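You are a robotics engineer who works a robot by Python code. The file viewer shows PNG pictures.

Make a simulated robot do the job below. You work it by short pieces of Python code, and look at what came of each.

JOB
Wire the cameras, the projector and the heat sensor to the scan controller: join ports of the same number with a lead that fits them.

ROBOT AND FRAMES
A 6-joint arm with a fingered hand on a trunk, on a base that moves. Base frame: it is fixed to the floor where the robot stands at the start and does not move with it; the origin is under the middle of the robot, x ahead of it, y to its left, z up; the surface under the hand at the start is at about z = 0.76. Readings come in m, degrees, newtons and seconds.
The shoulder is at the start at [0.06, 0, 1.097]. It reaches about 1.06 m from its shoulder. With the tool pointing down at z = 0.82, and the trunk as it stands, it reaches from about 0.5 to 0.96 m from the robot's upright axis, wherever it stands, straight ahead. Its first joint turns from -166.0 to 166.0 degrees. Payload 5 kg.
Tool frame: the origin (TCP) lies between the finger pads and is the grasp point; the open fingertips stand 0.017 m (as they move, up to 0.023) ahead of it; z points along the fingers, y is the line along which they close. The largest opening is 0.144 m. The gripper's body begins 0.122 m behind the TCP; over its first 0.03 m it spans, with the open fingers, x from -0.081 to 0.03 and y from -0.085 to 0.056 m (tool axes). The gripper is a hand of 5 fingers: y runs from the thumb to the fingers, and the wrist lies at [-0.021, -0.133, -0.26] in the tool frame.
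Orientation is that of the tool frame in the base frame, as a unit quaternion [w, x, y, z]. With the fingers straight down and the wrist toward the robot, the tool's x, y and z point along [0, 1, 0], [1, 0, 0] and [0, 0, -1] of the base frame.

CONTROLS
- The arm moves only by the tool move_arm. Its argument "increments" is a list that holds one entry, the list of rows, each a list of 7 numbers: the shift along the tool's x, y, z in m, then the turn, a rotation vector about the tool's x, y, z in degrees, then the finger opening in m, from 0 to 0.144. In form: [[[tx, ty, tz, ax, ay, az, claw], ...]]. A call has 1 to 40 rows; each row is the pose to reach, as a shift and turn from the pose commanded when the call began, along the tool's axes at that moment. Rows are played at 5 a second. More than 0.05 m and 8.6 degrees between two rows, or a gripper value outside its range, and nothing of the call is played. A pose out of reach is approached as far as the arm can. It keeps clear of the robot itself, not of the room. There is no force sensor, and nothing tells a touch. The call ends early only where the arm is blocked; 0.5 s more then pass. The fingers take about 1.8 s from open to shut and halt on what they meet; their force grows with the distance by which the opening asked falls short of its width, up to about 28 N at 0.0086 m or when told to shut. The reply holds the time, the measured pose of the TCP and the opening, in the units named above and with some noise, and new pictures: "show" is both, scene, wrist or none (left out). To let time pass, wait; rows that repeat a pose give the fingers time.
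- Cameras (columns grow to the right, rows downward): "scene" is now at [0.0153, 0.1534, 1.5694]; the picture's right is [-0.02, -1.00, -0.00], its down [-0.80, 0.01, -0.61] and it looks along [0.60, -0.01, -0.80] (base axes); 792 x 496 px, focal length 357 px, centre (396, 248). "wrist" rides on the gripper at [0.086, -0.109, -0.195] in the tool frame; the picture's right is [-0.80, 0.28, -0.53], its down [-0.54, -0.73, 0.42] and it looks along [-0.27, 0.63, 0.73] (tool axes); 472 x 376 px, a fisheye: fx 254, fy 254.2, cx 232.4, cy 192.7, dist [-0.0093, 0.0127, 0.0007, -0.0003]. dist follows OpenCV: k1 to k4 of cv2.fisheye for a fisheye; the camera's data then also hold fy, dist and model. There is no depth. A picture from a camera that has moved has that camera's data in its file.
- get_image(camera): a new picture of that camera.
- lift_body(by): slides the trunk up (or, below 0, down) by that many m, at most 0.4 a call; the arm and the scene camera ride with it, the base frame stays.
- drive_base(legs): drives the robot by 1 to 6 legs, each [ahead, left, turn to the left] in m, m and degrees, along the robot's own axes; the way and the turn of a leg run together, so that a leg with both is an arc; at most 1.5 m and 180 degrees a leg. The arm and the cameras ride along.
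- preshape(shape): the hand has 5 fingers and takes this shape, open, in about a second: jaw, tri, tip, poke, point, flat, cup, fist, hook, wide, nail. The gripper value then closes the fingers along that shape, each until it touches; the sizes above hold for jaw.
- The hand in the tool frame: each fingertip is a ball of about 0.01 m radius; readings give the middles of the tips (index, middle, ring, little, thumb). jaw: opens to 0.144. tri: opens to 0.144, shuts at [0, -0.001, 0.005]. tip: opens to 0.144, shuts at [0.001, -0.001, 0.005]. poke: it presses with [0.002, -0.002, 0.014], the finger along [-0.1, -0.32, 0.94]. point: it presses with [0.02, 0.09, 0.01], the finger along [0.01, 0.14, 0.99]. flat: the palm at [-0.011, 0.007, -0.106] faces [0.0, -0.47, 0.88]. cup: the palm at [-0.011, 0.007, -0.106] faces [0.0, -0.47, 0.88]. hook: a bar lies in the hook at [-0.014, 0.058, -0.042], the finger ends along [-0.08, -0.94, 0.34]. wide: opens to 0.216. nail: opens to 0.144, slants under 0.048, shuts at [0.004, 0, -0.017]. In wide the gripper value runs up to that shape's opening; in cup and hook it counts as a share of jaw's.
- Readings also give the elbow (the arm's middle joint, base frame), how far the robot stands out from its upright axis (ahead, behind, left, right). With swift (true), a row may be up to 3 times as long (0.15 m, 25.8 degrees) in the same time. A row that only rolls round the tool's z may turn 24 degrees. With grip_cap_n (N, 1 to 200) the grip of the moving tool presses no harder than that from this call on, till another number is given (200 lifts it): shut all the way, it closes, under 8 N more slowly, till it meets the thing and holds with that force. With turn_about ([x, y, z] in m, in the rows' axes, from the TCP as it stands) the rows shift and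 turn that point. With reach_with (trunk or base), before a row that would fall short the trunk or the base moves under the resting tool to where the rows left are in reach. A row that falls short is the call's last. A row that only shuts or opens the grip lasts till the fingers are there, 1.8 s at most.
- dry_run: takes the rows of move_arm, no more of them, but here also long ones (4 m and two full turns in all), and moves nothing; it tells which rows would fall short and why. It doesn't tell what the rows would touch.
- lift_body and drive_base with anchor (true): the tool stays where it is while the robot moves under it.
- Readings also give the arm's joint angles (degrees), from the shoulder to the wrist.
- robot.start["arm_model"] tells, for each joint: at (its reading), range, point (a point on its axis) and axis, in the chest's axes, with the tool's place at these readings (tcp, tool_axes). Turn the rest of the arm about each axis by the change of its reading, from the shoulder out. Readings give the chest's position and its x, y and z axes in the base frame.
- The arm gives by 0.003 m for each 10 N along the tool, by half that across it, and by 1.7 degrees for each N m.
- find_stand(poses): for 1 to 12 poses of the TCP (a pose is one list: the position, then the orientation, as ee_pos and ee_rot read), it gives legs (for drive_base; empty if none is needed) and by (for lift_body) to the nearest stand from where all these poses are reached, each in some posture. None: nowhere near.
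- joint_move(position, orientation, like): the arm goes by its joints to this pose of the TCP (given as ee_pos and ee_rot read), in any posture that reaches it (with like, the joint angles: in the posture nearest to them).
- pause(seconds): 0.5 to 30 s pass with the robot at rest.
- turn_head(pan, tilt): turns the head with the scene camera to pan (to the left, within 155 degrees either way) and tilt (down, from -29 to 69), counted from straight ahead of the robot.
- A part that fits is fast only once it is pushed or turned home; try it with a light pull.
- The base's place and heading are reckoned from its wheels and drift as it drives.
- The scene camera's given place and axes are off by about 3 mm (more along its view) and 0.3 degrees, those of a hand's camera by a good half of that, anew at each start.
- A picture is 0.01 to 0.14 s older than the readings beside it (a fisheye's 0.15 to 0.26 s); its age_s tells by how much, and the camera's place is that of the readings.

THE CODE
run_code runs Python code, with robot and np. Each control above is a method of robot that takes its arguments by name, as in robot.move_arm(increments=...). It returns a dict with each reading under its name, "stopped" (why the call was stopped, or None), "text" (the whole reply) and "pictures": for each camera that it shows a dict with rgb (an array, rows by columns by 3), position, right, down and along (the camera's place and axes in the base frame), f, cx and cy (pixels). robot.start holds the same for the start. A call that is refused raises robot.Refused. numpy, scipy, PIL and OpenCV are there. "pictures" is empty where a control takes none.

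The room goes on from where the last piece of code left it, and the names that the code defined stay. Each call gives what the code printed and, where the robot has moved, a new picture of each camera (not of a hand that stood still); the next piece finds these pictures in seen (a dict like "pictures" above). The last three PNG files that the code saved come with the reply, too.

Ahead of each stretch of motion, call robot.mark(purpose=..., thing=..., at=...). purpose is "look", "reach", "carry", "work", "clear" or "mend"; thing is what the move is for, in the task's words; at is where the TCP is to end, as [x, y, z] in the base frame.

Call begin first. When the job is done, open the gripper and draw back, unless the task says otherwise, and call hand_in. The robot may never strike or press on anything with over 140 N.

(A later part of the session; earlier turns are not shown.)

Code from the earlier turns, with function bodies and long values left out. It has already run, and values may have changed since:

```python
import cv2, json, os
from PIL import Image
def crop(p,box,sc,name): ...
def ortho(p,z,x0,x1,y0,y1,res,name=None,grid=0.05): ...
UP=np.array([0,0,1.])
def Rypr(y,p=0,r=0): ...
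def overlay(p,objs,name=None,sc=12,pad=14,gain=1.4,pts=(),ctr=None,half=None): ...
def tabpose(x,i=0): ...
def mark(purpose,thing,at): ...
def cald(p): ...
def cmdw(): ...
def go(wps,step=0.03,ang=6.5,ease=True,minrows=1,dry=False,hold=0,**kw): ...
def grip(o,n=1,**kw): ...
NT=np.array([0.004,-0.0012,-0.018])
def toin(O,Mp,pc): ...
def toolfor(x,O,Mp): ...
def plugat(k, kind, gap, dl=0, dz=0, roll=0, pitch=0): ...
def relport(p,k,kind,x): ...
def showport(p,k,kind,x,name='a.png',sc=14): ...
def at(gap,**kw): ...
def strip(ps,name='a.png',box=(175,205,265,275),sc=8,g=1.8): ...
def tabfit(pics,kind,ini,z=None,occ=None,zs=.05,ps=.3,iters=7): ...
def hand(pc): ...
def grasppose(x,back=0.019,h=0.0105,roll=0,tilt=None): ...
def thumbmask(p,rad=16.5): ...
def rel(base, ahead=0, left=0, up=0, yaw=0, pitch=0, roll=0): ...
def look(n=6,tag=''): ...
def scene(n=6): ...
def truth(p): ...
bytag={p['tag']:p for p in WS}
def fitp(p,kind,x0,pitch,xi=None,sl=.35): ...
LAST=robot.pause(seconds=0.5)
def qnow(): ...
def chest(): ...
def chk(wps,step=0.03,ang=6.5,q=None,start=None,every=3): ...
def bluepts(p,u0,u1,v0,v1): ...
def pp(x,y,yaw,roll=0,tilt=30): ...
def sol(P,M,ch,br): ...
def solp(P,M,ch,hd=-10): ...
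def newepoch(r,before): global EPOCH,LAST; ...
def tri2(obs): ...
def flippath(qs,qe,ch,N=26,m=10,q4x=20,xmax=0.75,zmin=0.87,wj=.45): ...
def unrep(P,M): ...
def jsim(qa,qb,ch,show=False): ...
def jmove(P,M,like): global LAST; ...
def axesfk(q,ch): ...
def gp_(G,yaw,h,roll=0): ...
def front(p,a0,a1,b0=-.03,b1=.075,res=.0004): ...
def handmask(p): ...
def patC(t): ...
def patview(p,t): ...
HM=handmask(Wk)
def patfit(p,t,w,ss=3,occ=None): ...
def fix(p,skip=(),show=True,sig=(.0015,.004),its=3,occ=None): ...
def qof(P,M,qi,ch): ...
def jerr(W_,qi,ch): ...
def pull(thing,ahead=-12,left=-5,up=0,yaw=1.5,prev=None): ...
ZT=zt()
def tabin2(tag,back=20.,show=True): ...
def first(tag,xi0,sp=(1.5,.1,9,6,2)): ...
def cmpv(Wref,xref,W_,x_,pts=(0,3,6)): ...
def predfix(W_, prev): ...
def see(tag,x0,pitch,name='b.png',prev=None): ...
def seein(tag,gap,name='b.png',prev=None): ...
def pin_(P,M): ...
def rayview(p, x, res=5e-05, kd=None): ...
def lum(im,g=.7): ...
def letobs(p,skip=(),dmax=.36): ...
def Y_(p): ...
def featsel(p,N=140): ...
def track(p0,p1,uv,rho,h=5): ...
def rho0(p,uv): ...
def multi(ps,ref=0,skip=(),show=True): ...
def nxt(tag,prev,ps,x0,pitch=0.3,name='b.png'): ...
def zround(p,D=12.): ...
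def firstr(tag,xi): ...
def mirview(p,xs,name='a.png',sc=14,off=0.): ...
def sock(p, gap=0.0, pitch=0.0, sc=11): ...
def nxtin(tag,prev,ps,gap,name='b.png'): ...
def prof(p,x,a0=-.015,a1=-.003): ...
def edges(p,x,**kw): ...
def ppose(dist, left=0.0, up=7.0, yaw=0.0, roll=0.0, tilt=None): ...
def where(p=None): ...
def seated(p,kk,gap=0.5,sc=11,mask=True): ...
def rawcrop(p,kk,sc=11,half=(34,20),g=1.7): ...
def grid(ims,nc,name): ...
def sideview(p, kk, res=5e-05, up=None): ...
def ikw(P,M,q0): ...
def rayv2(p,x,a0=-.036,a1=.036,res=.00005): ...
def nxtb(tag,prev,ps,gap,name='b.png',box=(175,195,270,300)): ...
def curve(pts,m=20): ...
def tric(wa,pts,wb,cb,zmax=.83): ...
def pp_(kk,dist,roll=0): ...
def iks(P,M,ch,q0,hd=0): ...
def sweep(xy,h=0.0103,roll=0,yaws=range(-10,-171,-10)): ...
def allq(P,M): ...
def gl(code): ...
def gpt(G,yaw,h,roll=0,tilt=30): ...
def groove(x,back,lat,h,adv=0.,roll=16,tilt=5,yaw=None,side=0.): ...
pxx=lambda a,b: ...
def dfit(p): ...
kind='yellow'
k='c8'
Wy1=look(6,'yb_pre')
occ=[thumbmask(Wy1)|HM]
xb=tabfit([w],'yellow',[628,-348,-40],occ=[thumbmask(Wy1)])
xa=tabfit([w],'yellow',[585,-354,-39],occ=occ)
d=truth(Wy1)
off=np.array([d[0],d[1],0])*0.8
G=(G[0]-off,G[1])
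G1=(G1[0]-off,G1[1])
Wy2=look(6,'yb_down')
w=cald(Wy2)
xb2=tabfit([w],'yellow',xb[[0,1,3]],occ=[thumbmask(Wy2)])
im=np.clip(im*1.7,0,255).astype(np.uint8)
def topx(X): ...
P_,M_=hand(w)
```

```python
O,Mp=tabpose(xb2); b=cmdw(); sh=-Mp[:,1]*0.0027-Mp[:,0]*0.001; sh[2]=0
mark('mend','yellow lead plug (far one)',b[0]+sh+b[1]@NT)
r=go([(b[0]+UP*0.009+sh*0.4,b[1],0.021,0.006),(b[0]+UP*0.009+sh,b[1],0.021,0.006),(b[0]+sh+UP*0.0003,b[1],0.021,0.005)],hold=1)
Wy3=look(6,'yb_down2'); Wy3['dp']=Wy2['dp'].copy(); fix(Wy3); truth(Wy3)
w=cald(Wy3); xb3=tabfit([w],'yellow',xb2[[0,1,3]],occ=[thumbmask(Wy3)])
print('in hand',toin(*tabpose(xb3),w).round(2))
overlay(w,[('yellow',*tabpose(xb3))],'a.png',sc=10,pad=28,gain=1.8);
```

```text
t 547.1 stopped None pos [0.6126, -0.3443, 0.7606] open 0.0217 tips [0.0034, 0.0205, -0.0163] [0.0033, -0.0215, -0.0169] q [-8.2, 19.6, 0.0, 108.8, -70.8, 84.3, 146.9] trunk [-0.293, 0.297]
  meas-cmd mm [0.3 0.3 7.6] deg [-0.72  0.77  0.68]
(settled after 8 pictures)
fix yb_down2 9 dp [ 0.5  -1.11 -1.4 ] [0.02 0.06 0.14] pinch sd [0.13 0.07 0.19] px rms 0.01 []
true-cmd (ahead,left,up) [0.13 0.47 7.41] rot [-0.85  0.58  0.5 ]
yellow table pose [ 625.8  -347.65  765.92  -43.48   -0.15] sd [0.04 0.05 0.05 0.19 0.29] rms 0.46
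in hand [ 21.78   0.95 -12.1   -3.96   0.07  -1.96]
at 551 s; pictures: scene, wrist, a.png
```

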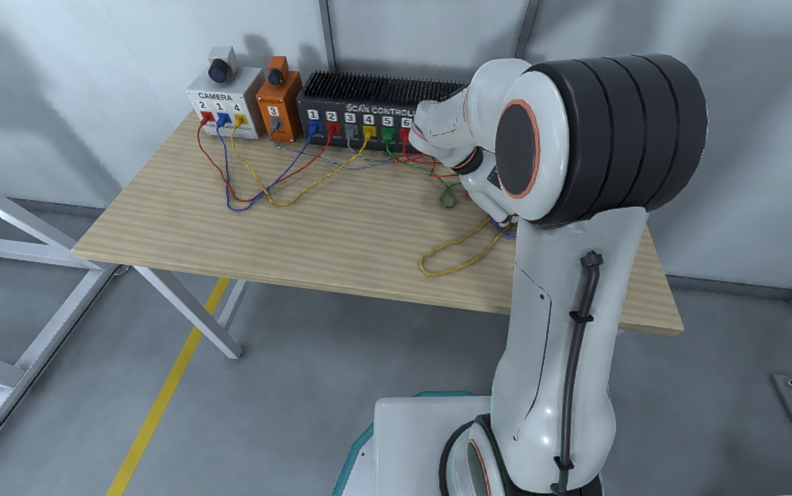

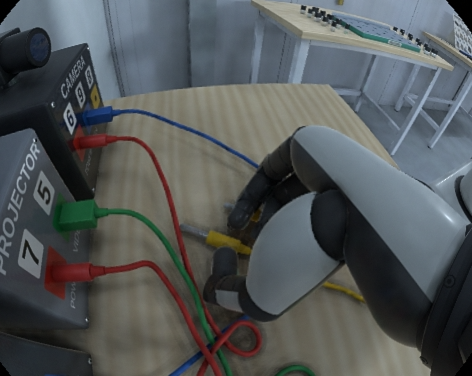

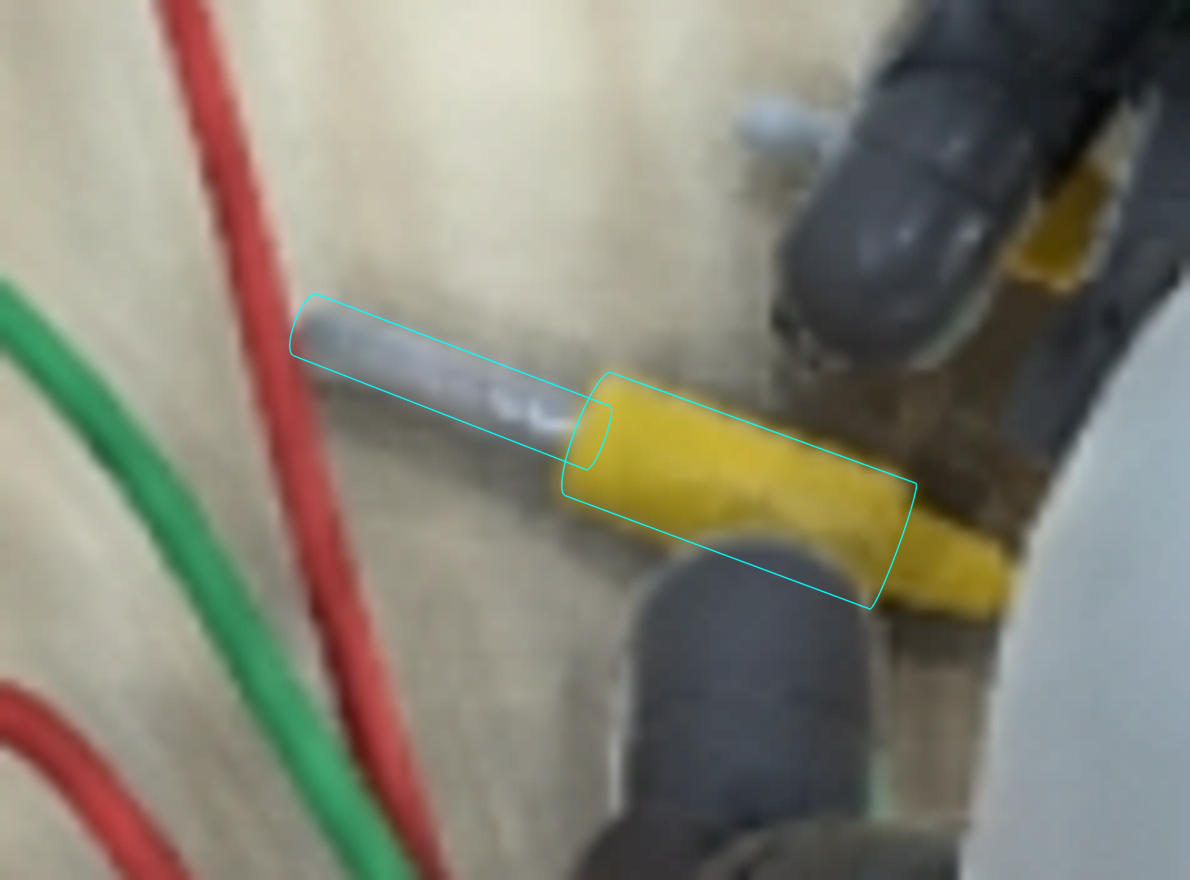

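```python
truth(bytag['r3a_down']); truth(bytag['r3a_pre'])
off=np.array([-0.0003,0.0003,0])
G=grasppose(xb3,back=0.0235,h=0.0112,roll=1,tilt=23); G=(G[0]-off,G[1])
G1=grasppose(xb3,back=0.023,h=0.020,roll=1.5,tilt=25); G1=(G1[0]-off,G1[1])
mark('mend','yellow lead plug (far one)',G[0]+G[1]@NT)
r=go([(*G1,0.020,0.006),(*G,0.0185,0.005)],hold=1)
Wy4=look(6,'yb_down3'); Wy4['dp']=Wy3['dp'].copy(); fix(Wy4); truth(Wy4)
w=cald(Wy4); xb4=tabfit([w],'yellow',xb3[[0,1,3]],occ=[thumbmask(Wy4)])
print('in hand',toin(*tabpose(xb4),w).round(2))
overlay(w,[('yellow',*tabpose(xb4))],'a.png',sc=10,pad=28,gain=1.8);
```

```text
true-cmd (ahead,left,up) [-3.15  0.8   4.1 ] rot [0.32 0.29 0.19]
true-cmd (ahead,left,up) [-3.04 -0.64 -1.47] rot [-0.2   0.01  0.62]
t 553.2 stopped None pos [0.6106, -0.3414, 0.7571] open 0.0163 tips [0.0038, 0.0177, -0.0164] [0.0029, -0.0207, -0.0186] q [-6.7, 23.3, 0.0, 101.7, -67.4, 92.2, 136.5] trunk [-0.293, 0.297]
  meas-cmd mm [ 0.4 -0.1  4.2] deg [-0.48  0.51  0.54]
fix yb_down3 9 dp [ 2.   -1.01 -1.25] [-0.12  0.18 -0.06] pinch sd [0.11 0.06 0.18] px rms 0.02 [('Pd8', [0.0, 0.7], np.float64(0.43))]
true-cmd (ahead,left,up) [0.25 0.09 5.19] rot [-0.48  0.58  0.55]
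yellow table pose [ 622.72 -346.3   765.91  -45.71   -0.13] sd [0.05 0.05 0.05 0.22 0.3 ] rms 0.48
in hand [ 21.06  -0.56 -10.33  -2.8    7.1    0.07]
at 554 s; pictures: scene, wrist, a.png
```

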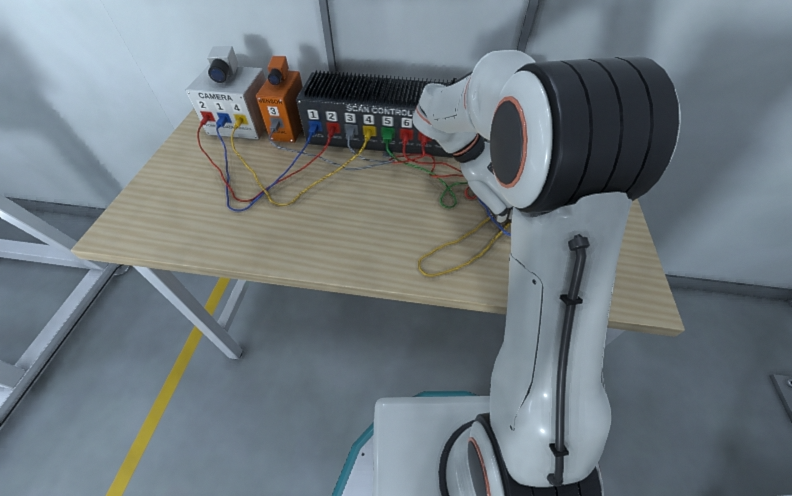

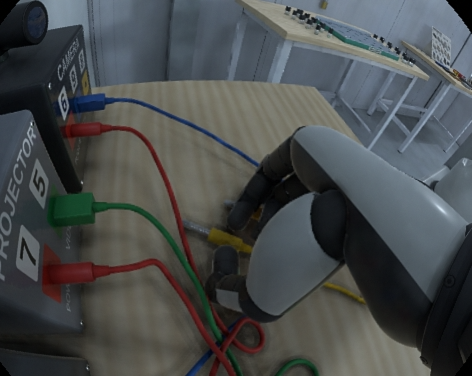

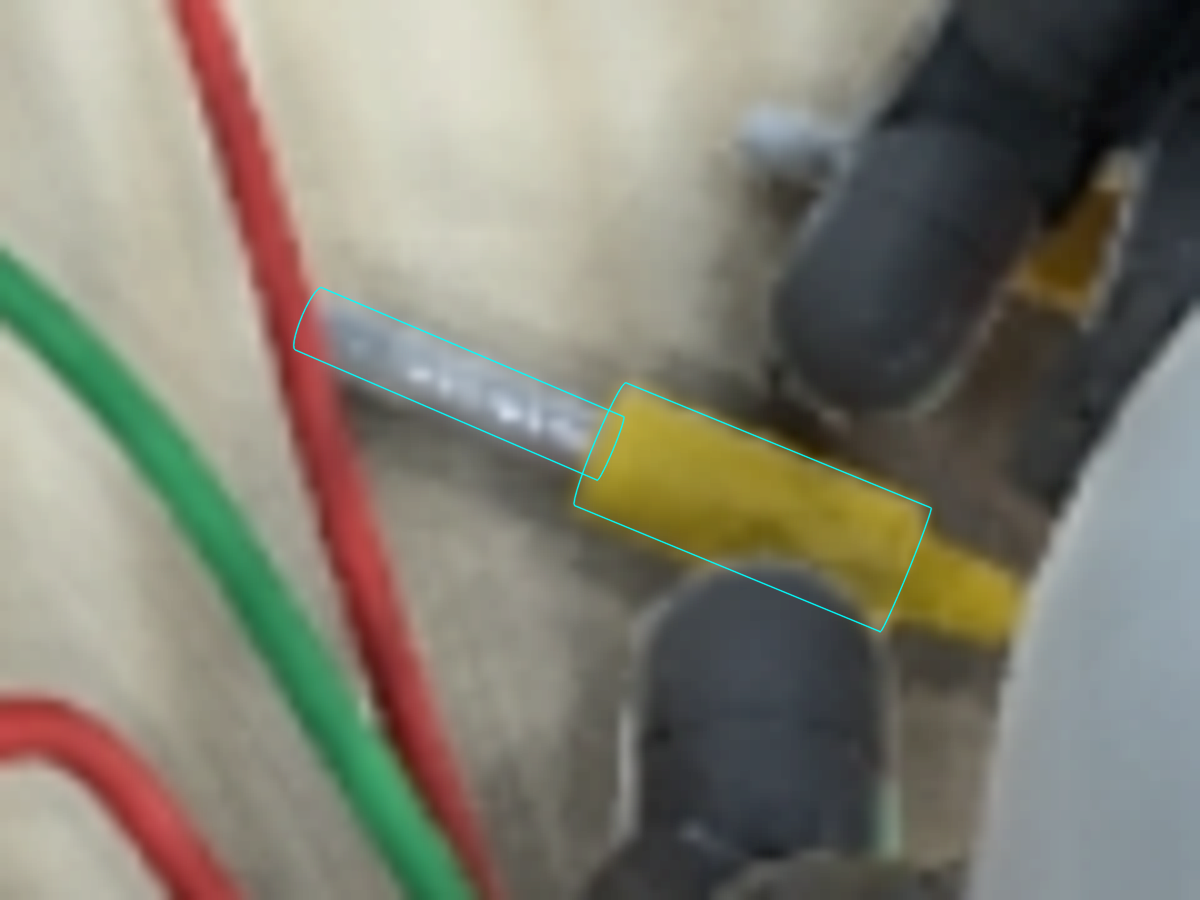

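```python
O,Mp=tabpose(xb4); b=cmdw(); c=b[0]+b[1]@NT; dR=Rypr(-2.0,0,0)
Pn=c+dR@(b[0]-c)-Mp[:,0]*0.002*np.array([1,1,0])-Mp[:,1]*0.0004; Mn=dR@b[1]
mark('reach','yellow lead plug (far one)',Pn+Mn@NT)
r=go([(Pn,Mn,0.0185)])
r=grip(0.0,1,grip_cap_n=13)
Wy5=look(6,'yb_shut'); Wy5['dp']=Wy4['dp'].copy(); fix(Wy5); truth(Wy5)
w=cald(Wy5); xb5=tabfit([w],'yellow',xb4[[0,1,3]],occ=[thumbmask(Wy5)],zs=.5)
xi=toin(*tabpose(xb5),w); print('in hand',xi.round(2),'z from opening',zround(Wy5,12.2))
overlay(w,[('yellow',*tabpose(xb5))],'a.png',sc=10,pad=28,gain=1.8);
```

```text
t 554.2 stopped None pos [0.6105, -0.3414, 0.7578] open 0.0187 tips [0.0042, 0.0198, -0.0154] [0.0029, -0.0207, -0.0186] q [-6.8, 24.0, 0.0, 100.7, -67.6, 94.0, 136.7] trunk [-0.293, 0.297]
  meas-cmd mm [ 2.1 -1.2  4.9] deg [-0.66  0.73  0.85]
t 555.8 stopped None pos [0.6089, -0.3404, 0.7573] open 0.0063 tips [0.0073, 0.0114, -0.0168] [0.0044, -0.016, -0.0179] q [-6.8, 23.9, 0.0, 100.8, -67.2, 93.9, 137.0] trunk [-0.293, 0.297]
  meas-cmd mm [ 0.5 -0.2  4.4] deg [-0.42  0.61  0.64]
fix yb_shut 8 dp [-0.11 -0.71  0.02] [-0.04  0.07 -0.03] pinch sd [0.15 0.09 0.26] px rms 0.04 [('Ld8', [-0.0, -0.6], np.float64(0.88))]
true-cmd (ahead,left,up) [ 0.06 -0.06  4.76] rot [-0.51  0.55  0.57]
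yellow table pose [ 621.68 -347.34  761.69  -46.53   -0.67] sd [0.27 0.42 0.9  0.37 0.59] rms 0.56
in hand [ 23.59  -1.1  -13.92  -1.64   6.49  -0.07] z from opening -8.313543167627147
at 556 s; pictures: scene, wrist, a.png
```

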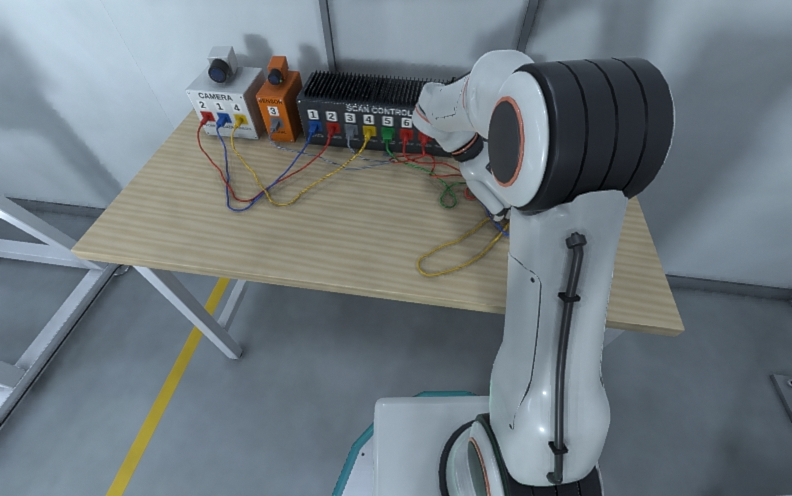

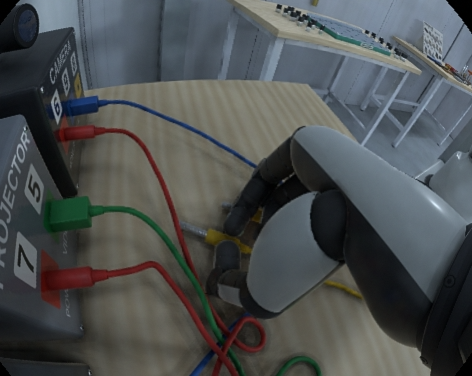

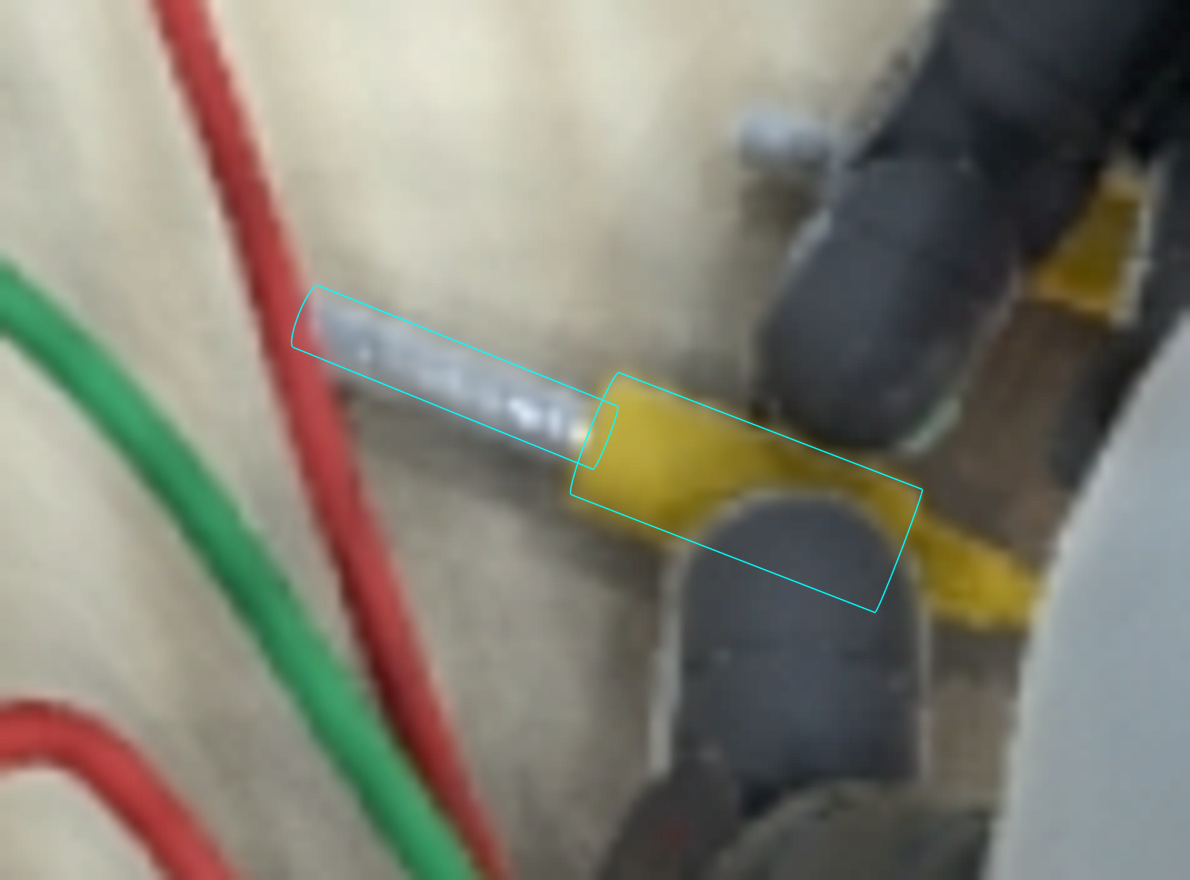

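```python
xb5=tabfit([w],'yellow',xb4[[0,1,3]],occ=[thumbmask(Wy5)],zs=.01,ps=.1)
xi=toin(*tabpose(xb5),w); print('in hand',xi.round(2)); xi5=xi.copy()
RL=3; TA=toolfor(xi,*plugat(k,kind,0.014,roll=RL+xi[5]))
O,Mp=tabpose(xb5); b=cmdw(); ax=Mp[:,0]*[1,1,0]
W1=(b[0]-ax*0.004+UP*0.012,b[1]); W2=(b[0]-ax*0.008+UP*0.045,b[1])
W3=gpt((0.635,-0.245),-26,0.092,2,23); W4=rel(TA,ahead=-20,up=22,left=-6,yaw=-2)
wps=[(*W1,0.0,0.008),(*W2,0.0,0.015),(*W3,0.0,0.025),(*W4,0.0,0.022),(*TA,0.0,0.012)]
chk(wps)
mark('carry','yellow lead plug to controller port 8',TA[0]+TA[1]@NT)
r=go(wps,hold=1,grip_cap_n=14); where()
Wc1=look(6,'c8_14'); Wc1['dp']=np.zeros(6); fix(Wc1); truth(Wc1); Sc1=scene(6)
x=fitp(Wc1,kind,xi,xi[4],sl=3); relport(Wc1,k,kind,x); showport(Wc1,k,kind,x,'b.png',sc=12)
strip([Wy5,Wc1],'a.png',box=(165,205,265,270),sc=9)
```

```text
yellow table pose [ 623.17 -345.51  765.92  -46.22   -0.03] sd [0.04 0.05 0.01 0.16 0.1 ] rms 0.52
in hand [22.86  1.11 -9.93 -1.32  7.13 -0.11]
0 [ 0.608 -0.333  0.755] [ -6.  24.   0. 101. -66.  93. 138.] 
3 [ 0.604 -0.329  0.79 ] [ -7.  21.   0. 100. -68.  98. 134.] 
6 [ 0.62  -0.284  0.825] [-12.  16.   0. 101. -69.  96. 127.] 
9 [ 0.657 -0.22   0.833] [-17.  17.   0.  99. -68.  90. 123.] 
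12 [ 0.697 -0.189  0.83 ] [-18.  19.   0.  95. -67.  83. 119.] 
15 [ 0.712 -0.187  0.81 ] [-18.  22.   0.  95. -66.  80. 120.] 
rows 16 max joint step 3.0
t 559.6 stopped None pos [0.7113, -0.1932, 0.8103] open 0.0063 tips [0.0052, 0.0121, -0.0164] [0.0023, -0.0162, -0.0184] q [-18.0, 21.9, 0.0, 94.8, -66.9, 80.3, 120.3] trunk [-0.293, 0.297]
  meas-cmd mm [-0.5  1.   0.1] deg [-0.32 -0.06  0.1 ]
pinch [-65.1   -1.63   9.78] ypr [ 1.7  -7.05  3.19]
fix c8_14 10 dp [-1.38 -0.81  1.01] [-0.09 -0.02  0.11] pinch sd [0.03 0.03 0.08] px rms 0.01 [('Tp0', [0.2, -0.8], np.float64(0.46))]
true-cmd (ahead,left,up) [-0.1   1.42 -0.46] rot [-0.23 -0.17 -0.06]
in hand [22.81  0.99 -9.93  0.2   7.13 -0.15] rms 0.49 du -4.61
tip: ahead -14.13 left 2.58 up -0.25  ypr [1.45 0.25 2.81]
at 560 s; pictures: scene, wrist, b.png, a.png
```

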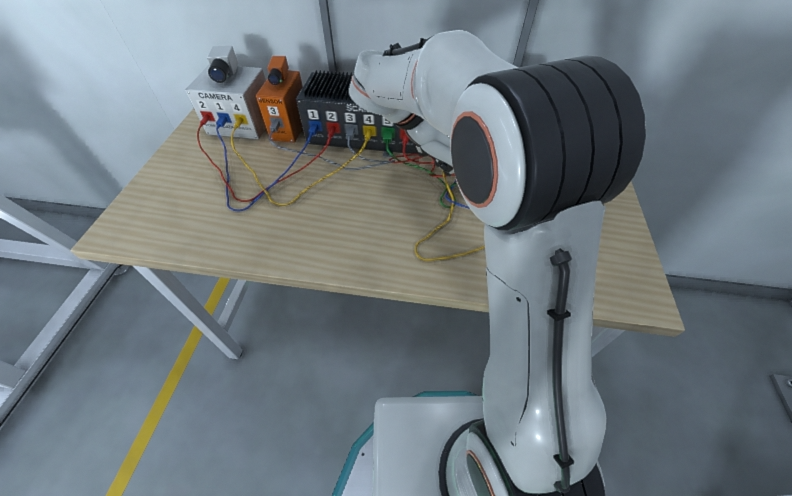

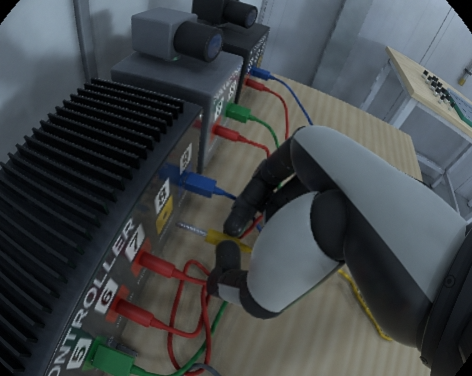

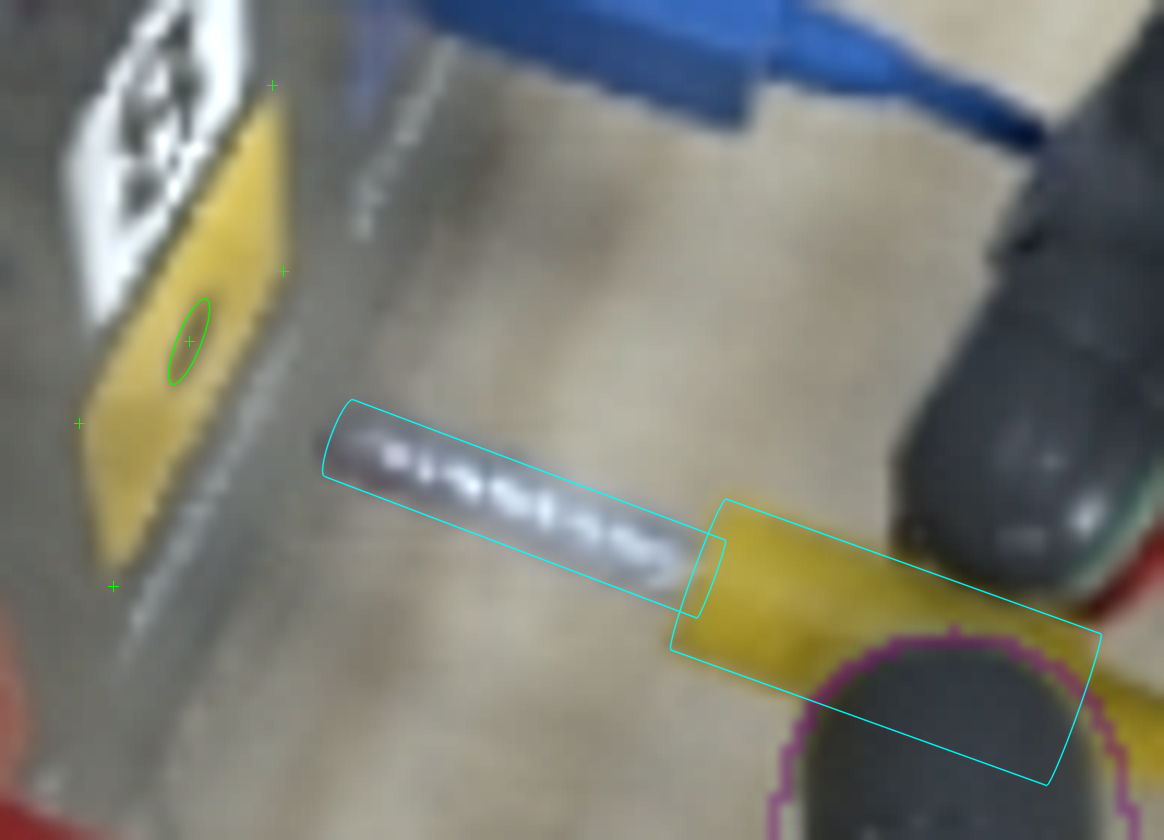

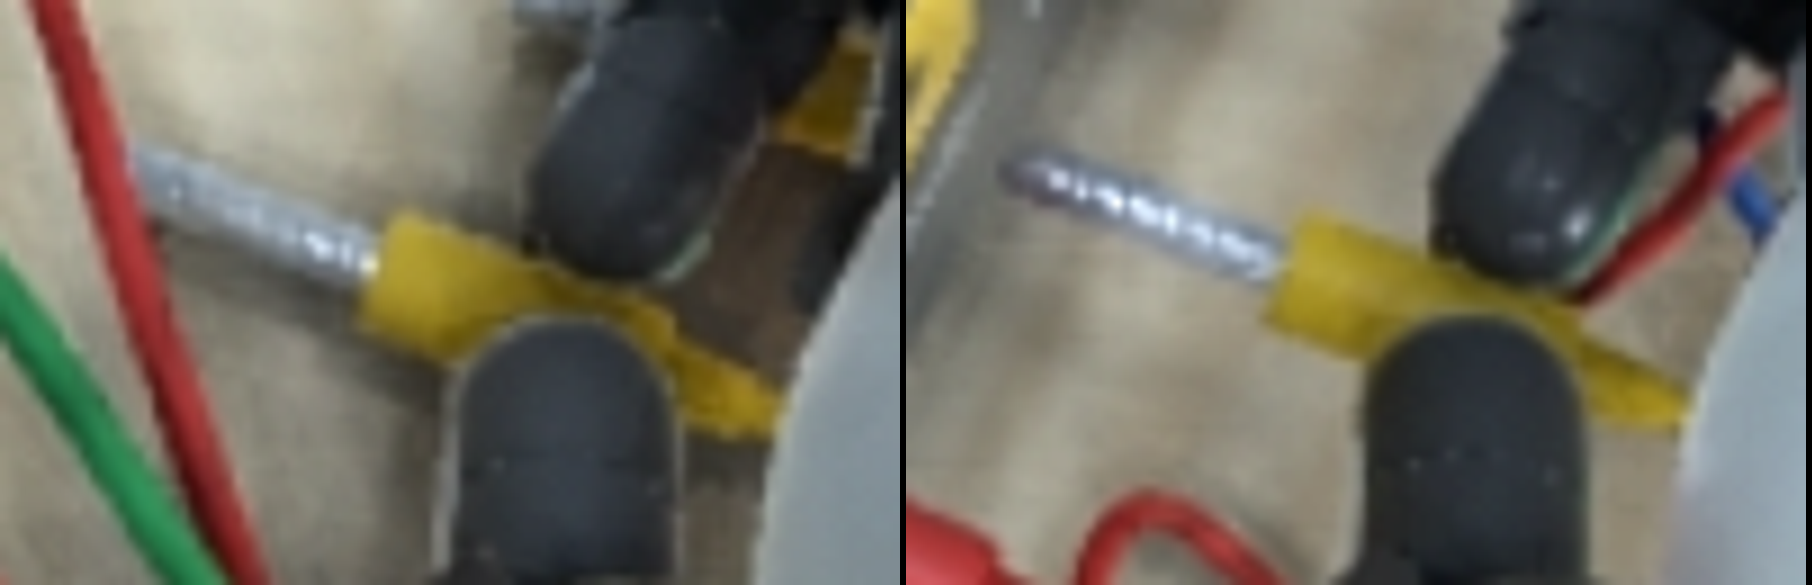

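```python
x0=xi.copy(); x0[2]=-9.3; PT=7.6
x=fitp(Wc1,kind,x0,PT,sl=3); O,Mp=relport(Wc1,k,kind,x); REF=(O,Mp,cmdw()); xc=x.copy()
T=at(0.002,roll=3)
mark('carry','yellow lead plug to controller port 8',T[0]+T[1]@NT)
r=go([(*T,0.0)],step=0.005,hold=1,grip_cap_n=16); where()
Wc2=look(6,'c8_2'); Wc2['dp']=np.zeros(6); predfix(Wc2,Wc1); multi([Wc1,Wc2],ref=0)
x=fitp(Wc2,kind,xc,PT,sl=3); O,Mp=relport(Wc2,k,kind,x); showport(Wc2,k,kind,x,'b.png',sc=14)
```

```text
in hand [22.72  1.34 -9.3   0.34  7.6  -0.13] rms 0.49 du -4.61
tip: ahead -14.17 left 3.01 up 0.83  ypr [1.56 0.73 2.84]
t 561.2 stopped None pos [0.7217, -0.1966, 0.8074] open 0.0059 tips [0.0052, 0.0121, -0.0164] [0.0044, -0.0153, -0.0184] q [-17.2, 24.2, 0.0, 91.2, -66.4, 82.3, 118.5] trunk [-0.293, 0.297]
  meas-cmd mm [-1.6  1.4 -2.6] deg [-0.11 -0.08  0.13]
pinch [-52.93  -3.27   9.59] ypr [ 0.16 -7.78  3.35]
used [139] med|e| 0.49 letter med 0.64 [10, 9]
c8_14 sd [0.04 0.03 0.08] true-cmd (ahead,left,up) [-0.17  1.42 -0.31] rot [-0.19 -0.05 -0.04]
c8_2 sd [0.04 0.03 0.08] true-cmd (ahead,left,up) [-0.56  1.15 -1.37] rot [-0.22 -0.11 -0.08]
in hand [22.9   1.54 -9.3  -1.69  7.6  -0.16] rms 0.45 du -5.12
tip: ahead -2.34 left -1.93 up -1.05  ypr [-2.04 -0.16  2.72]
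at 561 s; pictures: scene, wrist, b.png
```

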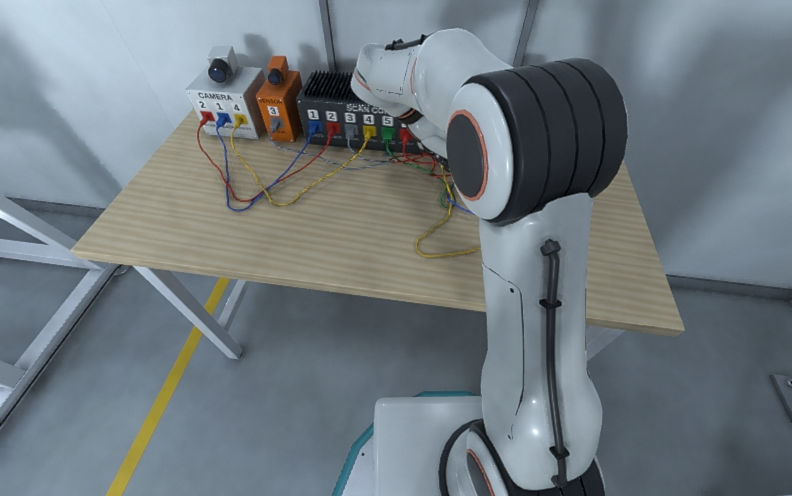

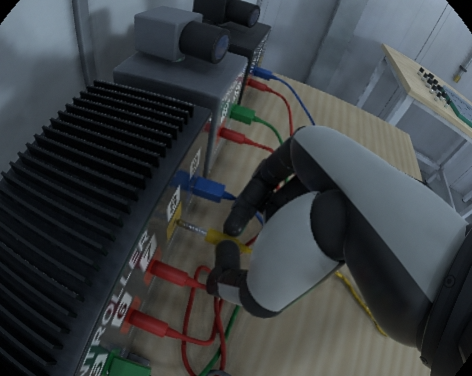

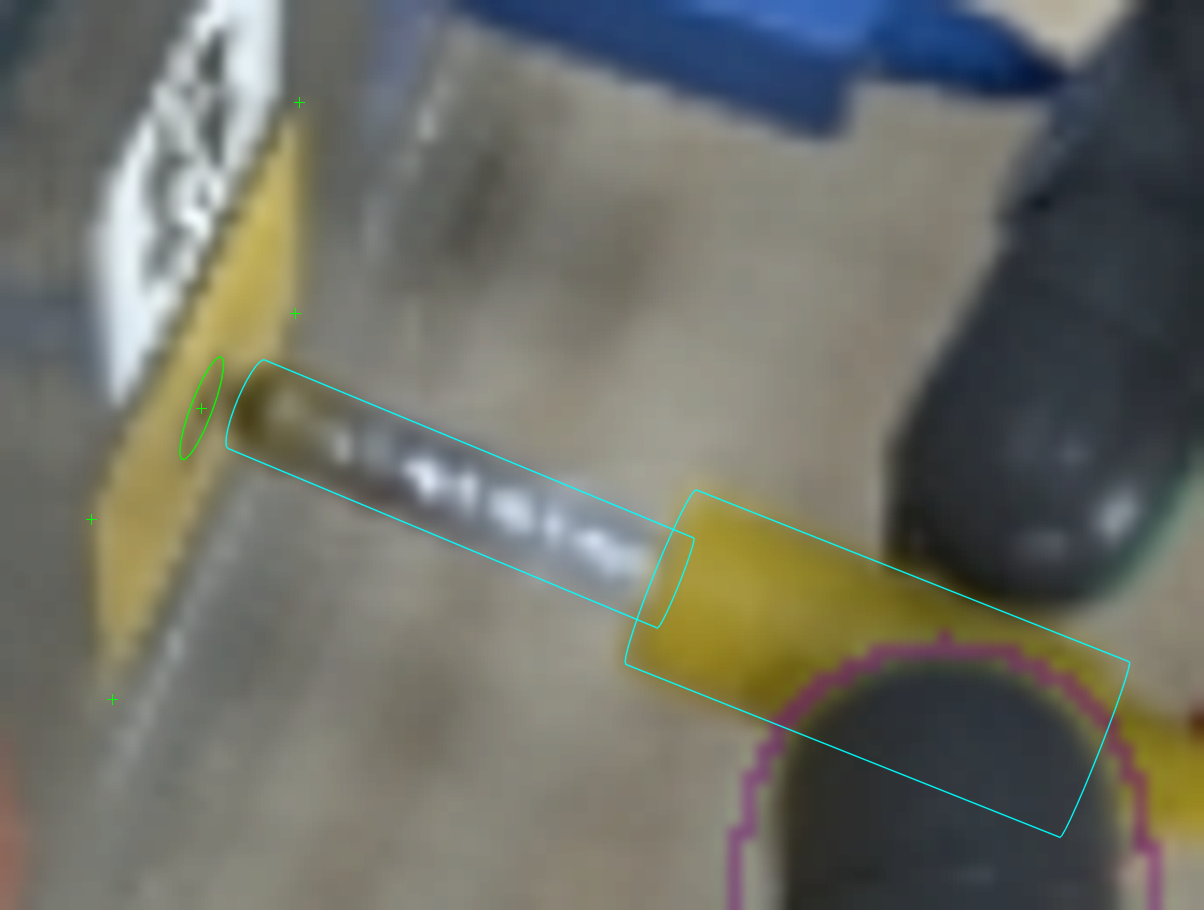

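```python
T=rel(cmdw(),ahead=1.3,left=1.0,up=0.9,yaw=1.0)
r=go([(*T,0.0)],step=0.003,hold=1); where()
Wc3,xc,REF=nxt('c8_1',Wc2,[Wc1,Wc2],x,PT)
```

```text
t 561.8 stopped None pos [0.7258, -0.1953, 0.8099] open 0.0059 tips [0.0052, 0.0121, -0.0164] [0.0044, -0.0153, -0.0184] q [-17.1, 24.1, 0.0, 91.3, -66.3, 81.7, 117.9] trunk [-0.293, 0.297]
  meas-cmd mm [ 1.1  1.9 -1. ] deg [-0.19  0.04  0.17]
pinch [-51.63  -2.27  10.49] ypr [ 1.16 -7.78  3.35]
true-cmd (ahead,left,up) [-0.55  1.22 -0.93] rot [-0.22 -0.04 -0.09]
in hand [22.99  1.52 -9.3  -1.46  7.61 -0.17] rms 0.45 du -4.97
tip: ahead -0.96 left 0.21 up 0.24  ypr [-0.82 -0.21  2.72]
at 562 s; pictures: scene, wrist, b.png, a.png
```

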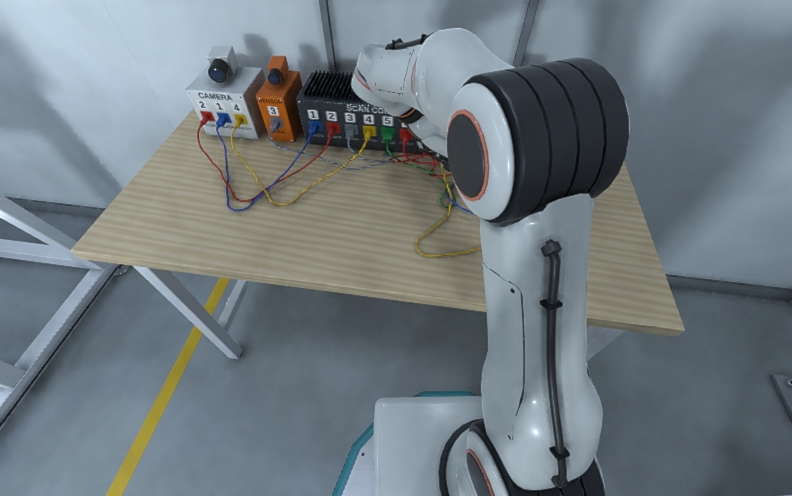

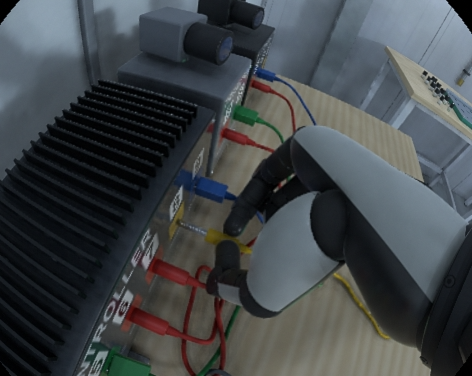

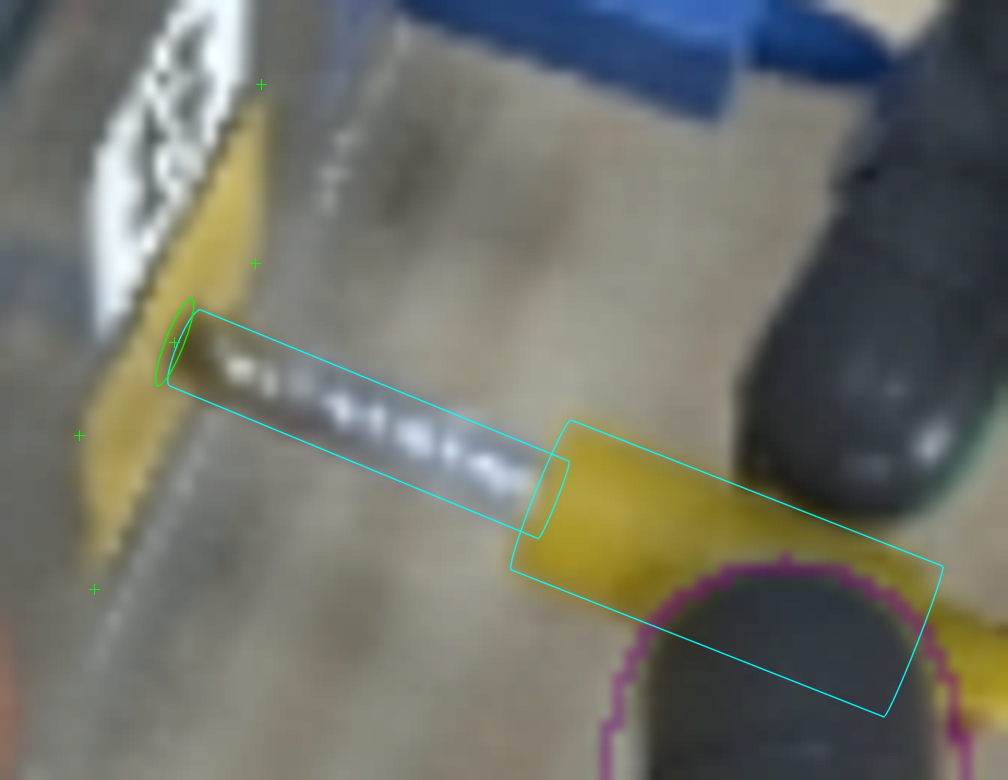

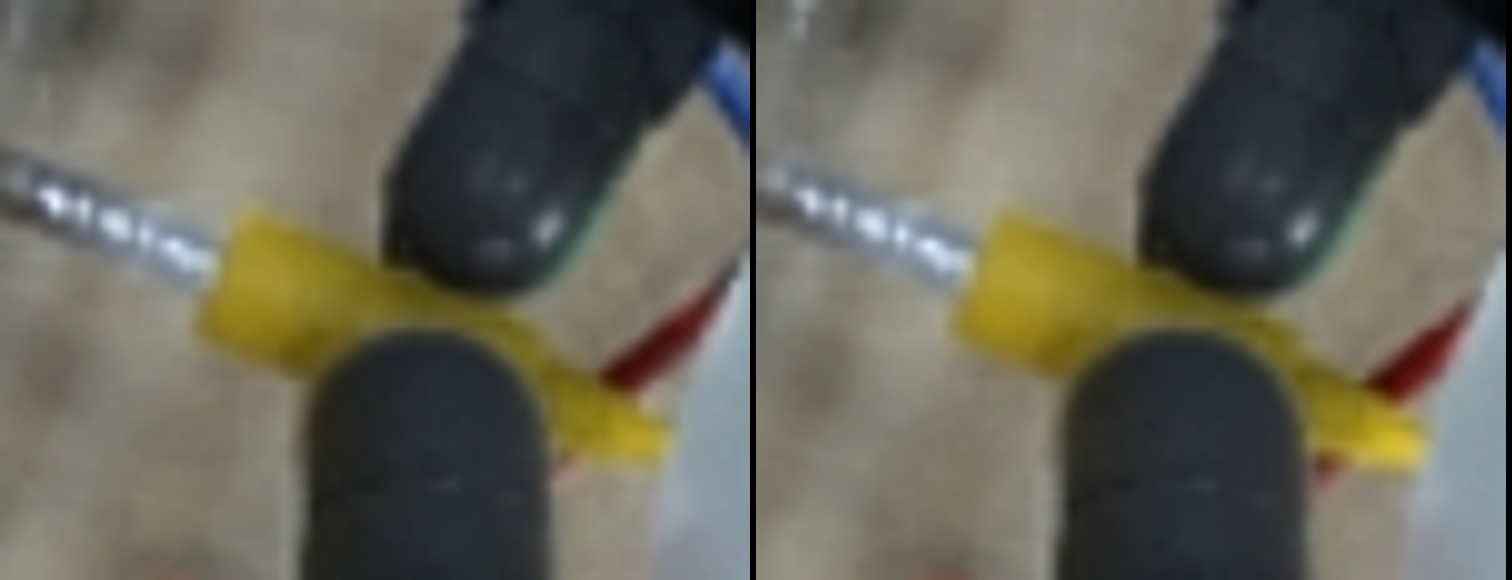

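```python
T=rel(cmdw(),ahead=4.5,left=-0.2,up=0.0)
mark('work','yellow lead plug into controller port 8',T[0]+T[1]@NT)
r=go([(*T,0.0)],step=0.0025,hold=1); where()
Wc4,xc,REF=nxt('c8_in',Wc3,[Wc1,Wc2,Wc3],xc,PT); where(Wc4)
```

```text
t 562.6 stopped None pos [0.7277, -0.198, 0.8105] open 0.0055 tips [0.0052, 0.0121, -0.0164] [0.0035, -0.0155, -0.0174] q [-16.9, 24.5, 0.0, 90.6, -66.3, 81.7, 117.6] trunk [-0.293, 0.297]
  meas-cmd mm [-1.4  0.2 -0.4] deg [-0.19  0.04  0.17]
pinch [-47.13  -2.47  10.49] ypr [ 1.16 -7.78  3.35]
(settled after 1 pictures)
true-cmd (ahead,left,up) [-1.18  1.12 -1.08] rot [-0.17  0.   -0.03]
in hand [23.08  1.24 -9.29 -0.96  7.6  -0.17] rms 0.52 du -5.44
tip: ahead 2.99 left 0.15 up 0.07  ypr [-0.26 -0.24  2.85]
pinch [-48.3   -1.34   9.41] ypr [ 1.11 -7.78  3.18]
at 563 s; pictures: scene, wrist, b.png, a.png
```

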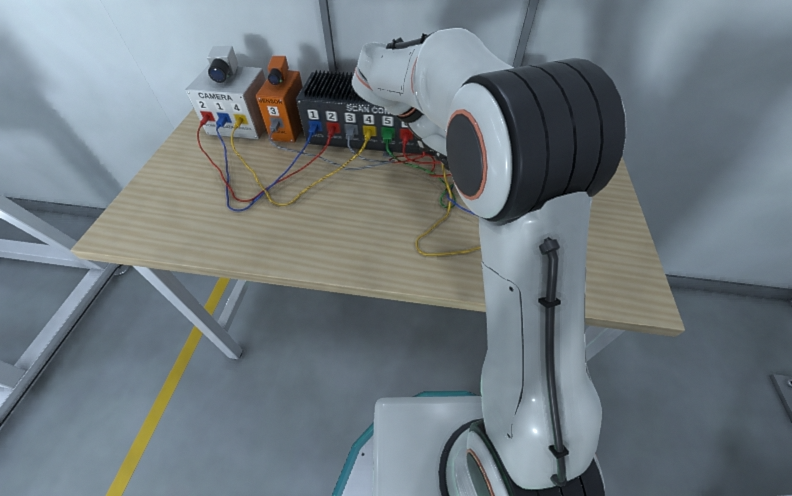

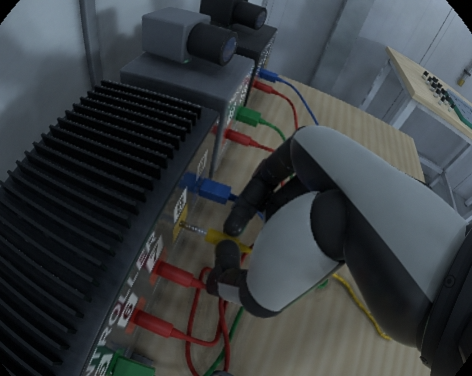

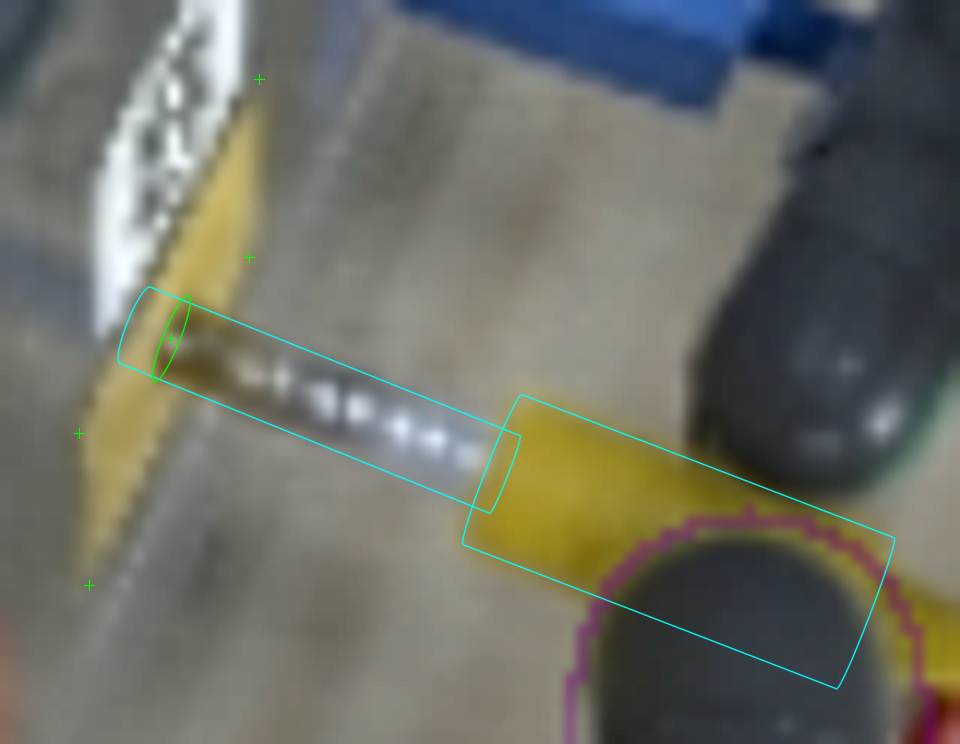

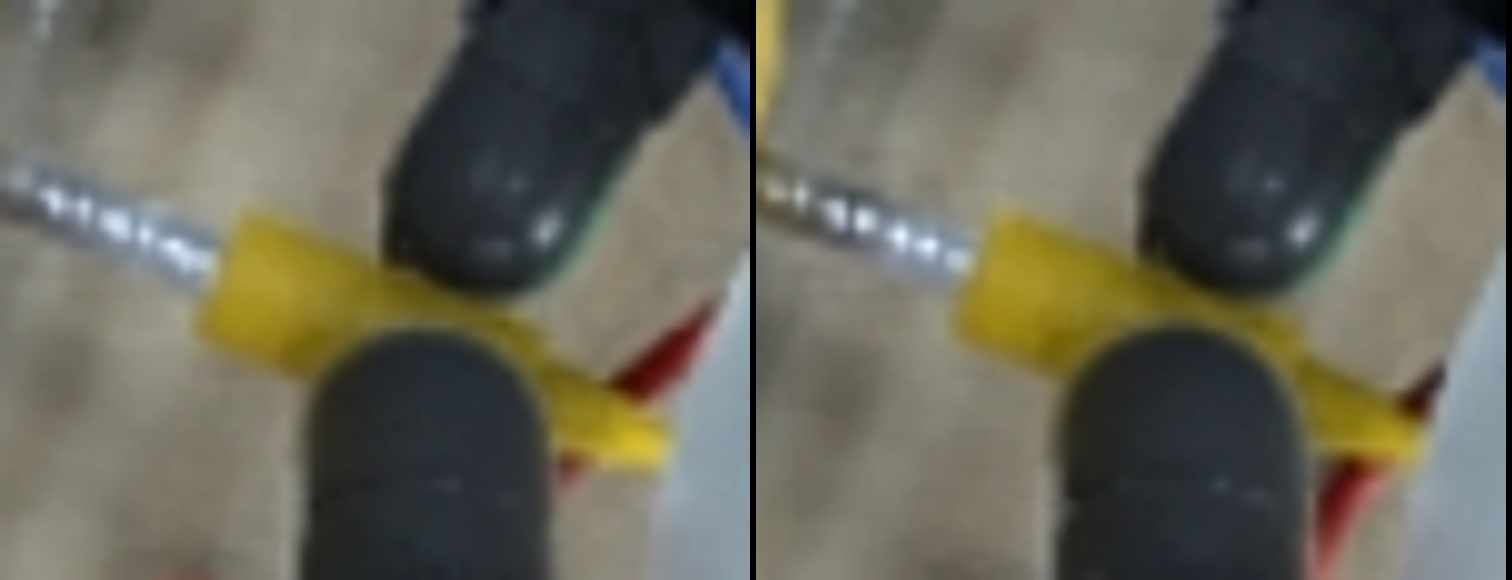

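```python
T=rel(cmdw(),ahead=8.5,left=0.0,up=0.0,yaw=-0.5)
mark('work','yellow lead plug into controller port 8',T[0]+T[1]@NT)
r=go([(*T,0.0)],step=0.003,hold=1); where()
Wc5,xc,REF=nxt('c8_in2',Wc4,[Wc2,Wc3,Wc4],xc,PT); where(Wc5)
crop(Wc5,(140,150,290,330),7,'c.png')
```

```text
t 564.8 stopped None pos [0.7358, -0.1973, 0.8092] open 0.0046 tips [0.005, 0.0104, -0.016] [0.003, -0.0144, -0.0166] q [-16.6, 26.1, 0.0, 88.2, -66.4, 82.7, 116.7] trunk [-0.293, 0.297]
  meas-cmd mm [-1.7  2.4 -1.7] deg [-0.18  0.17  0.09]
pinch [-38.63  -2.47  10.49] ypr [ 0.66 -7.78  3.35]
true-cmd (ahead,left,up) [-1.01  1.8  -0.34] rot [-0.17  0.2  -0.03]
in hand [21.87  1.64 -9.3  -1.19  7.6  -0.19] rms 0.54 du -4.39
tip: ahead 10.42 left 0.59 up 0.64  ypr [-0.99 -0.45  2.8 ]
pinch [-39.64  -0.67  10.15] ypr [ 0.61 -7.98  3.18]
at 565 s; pictures: scene, wrist, b.png, a.png, c.png
```

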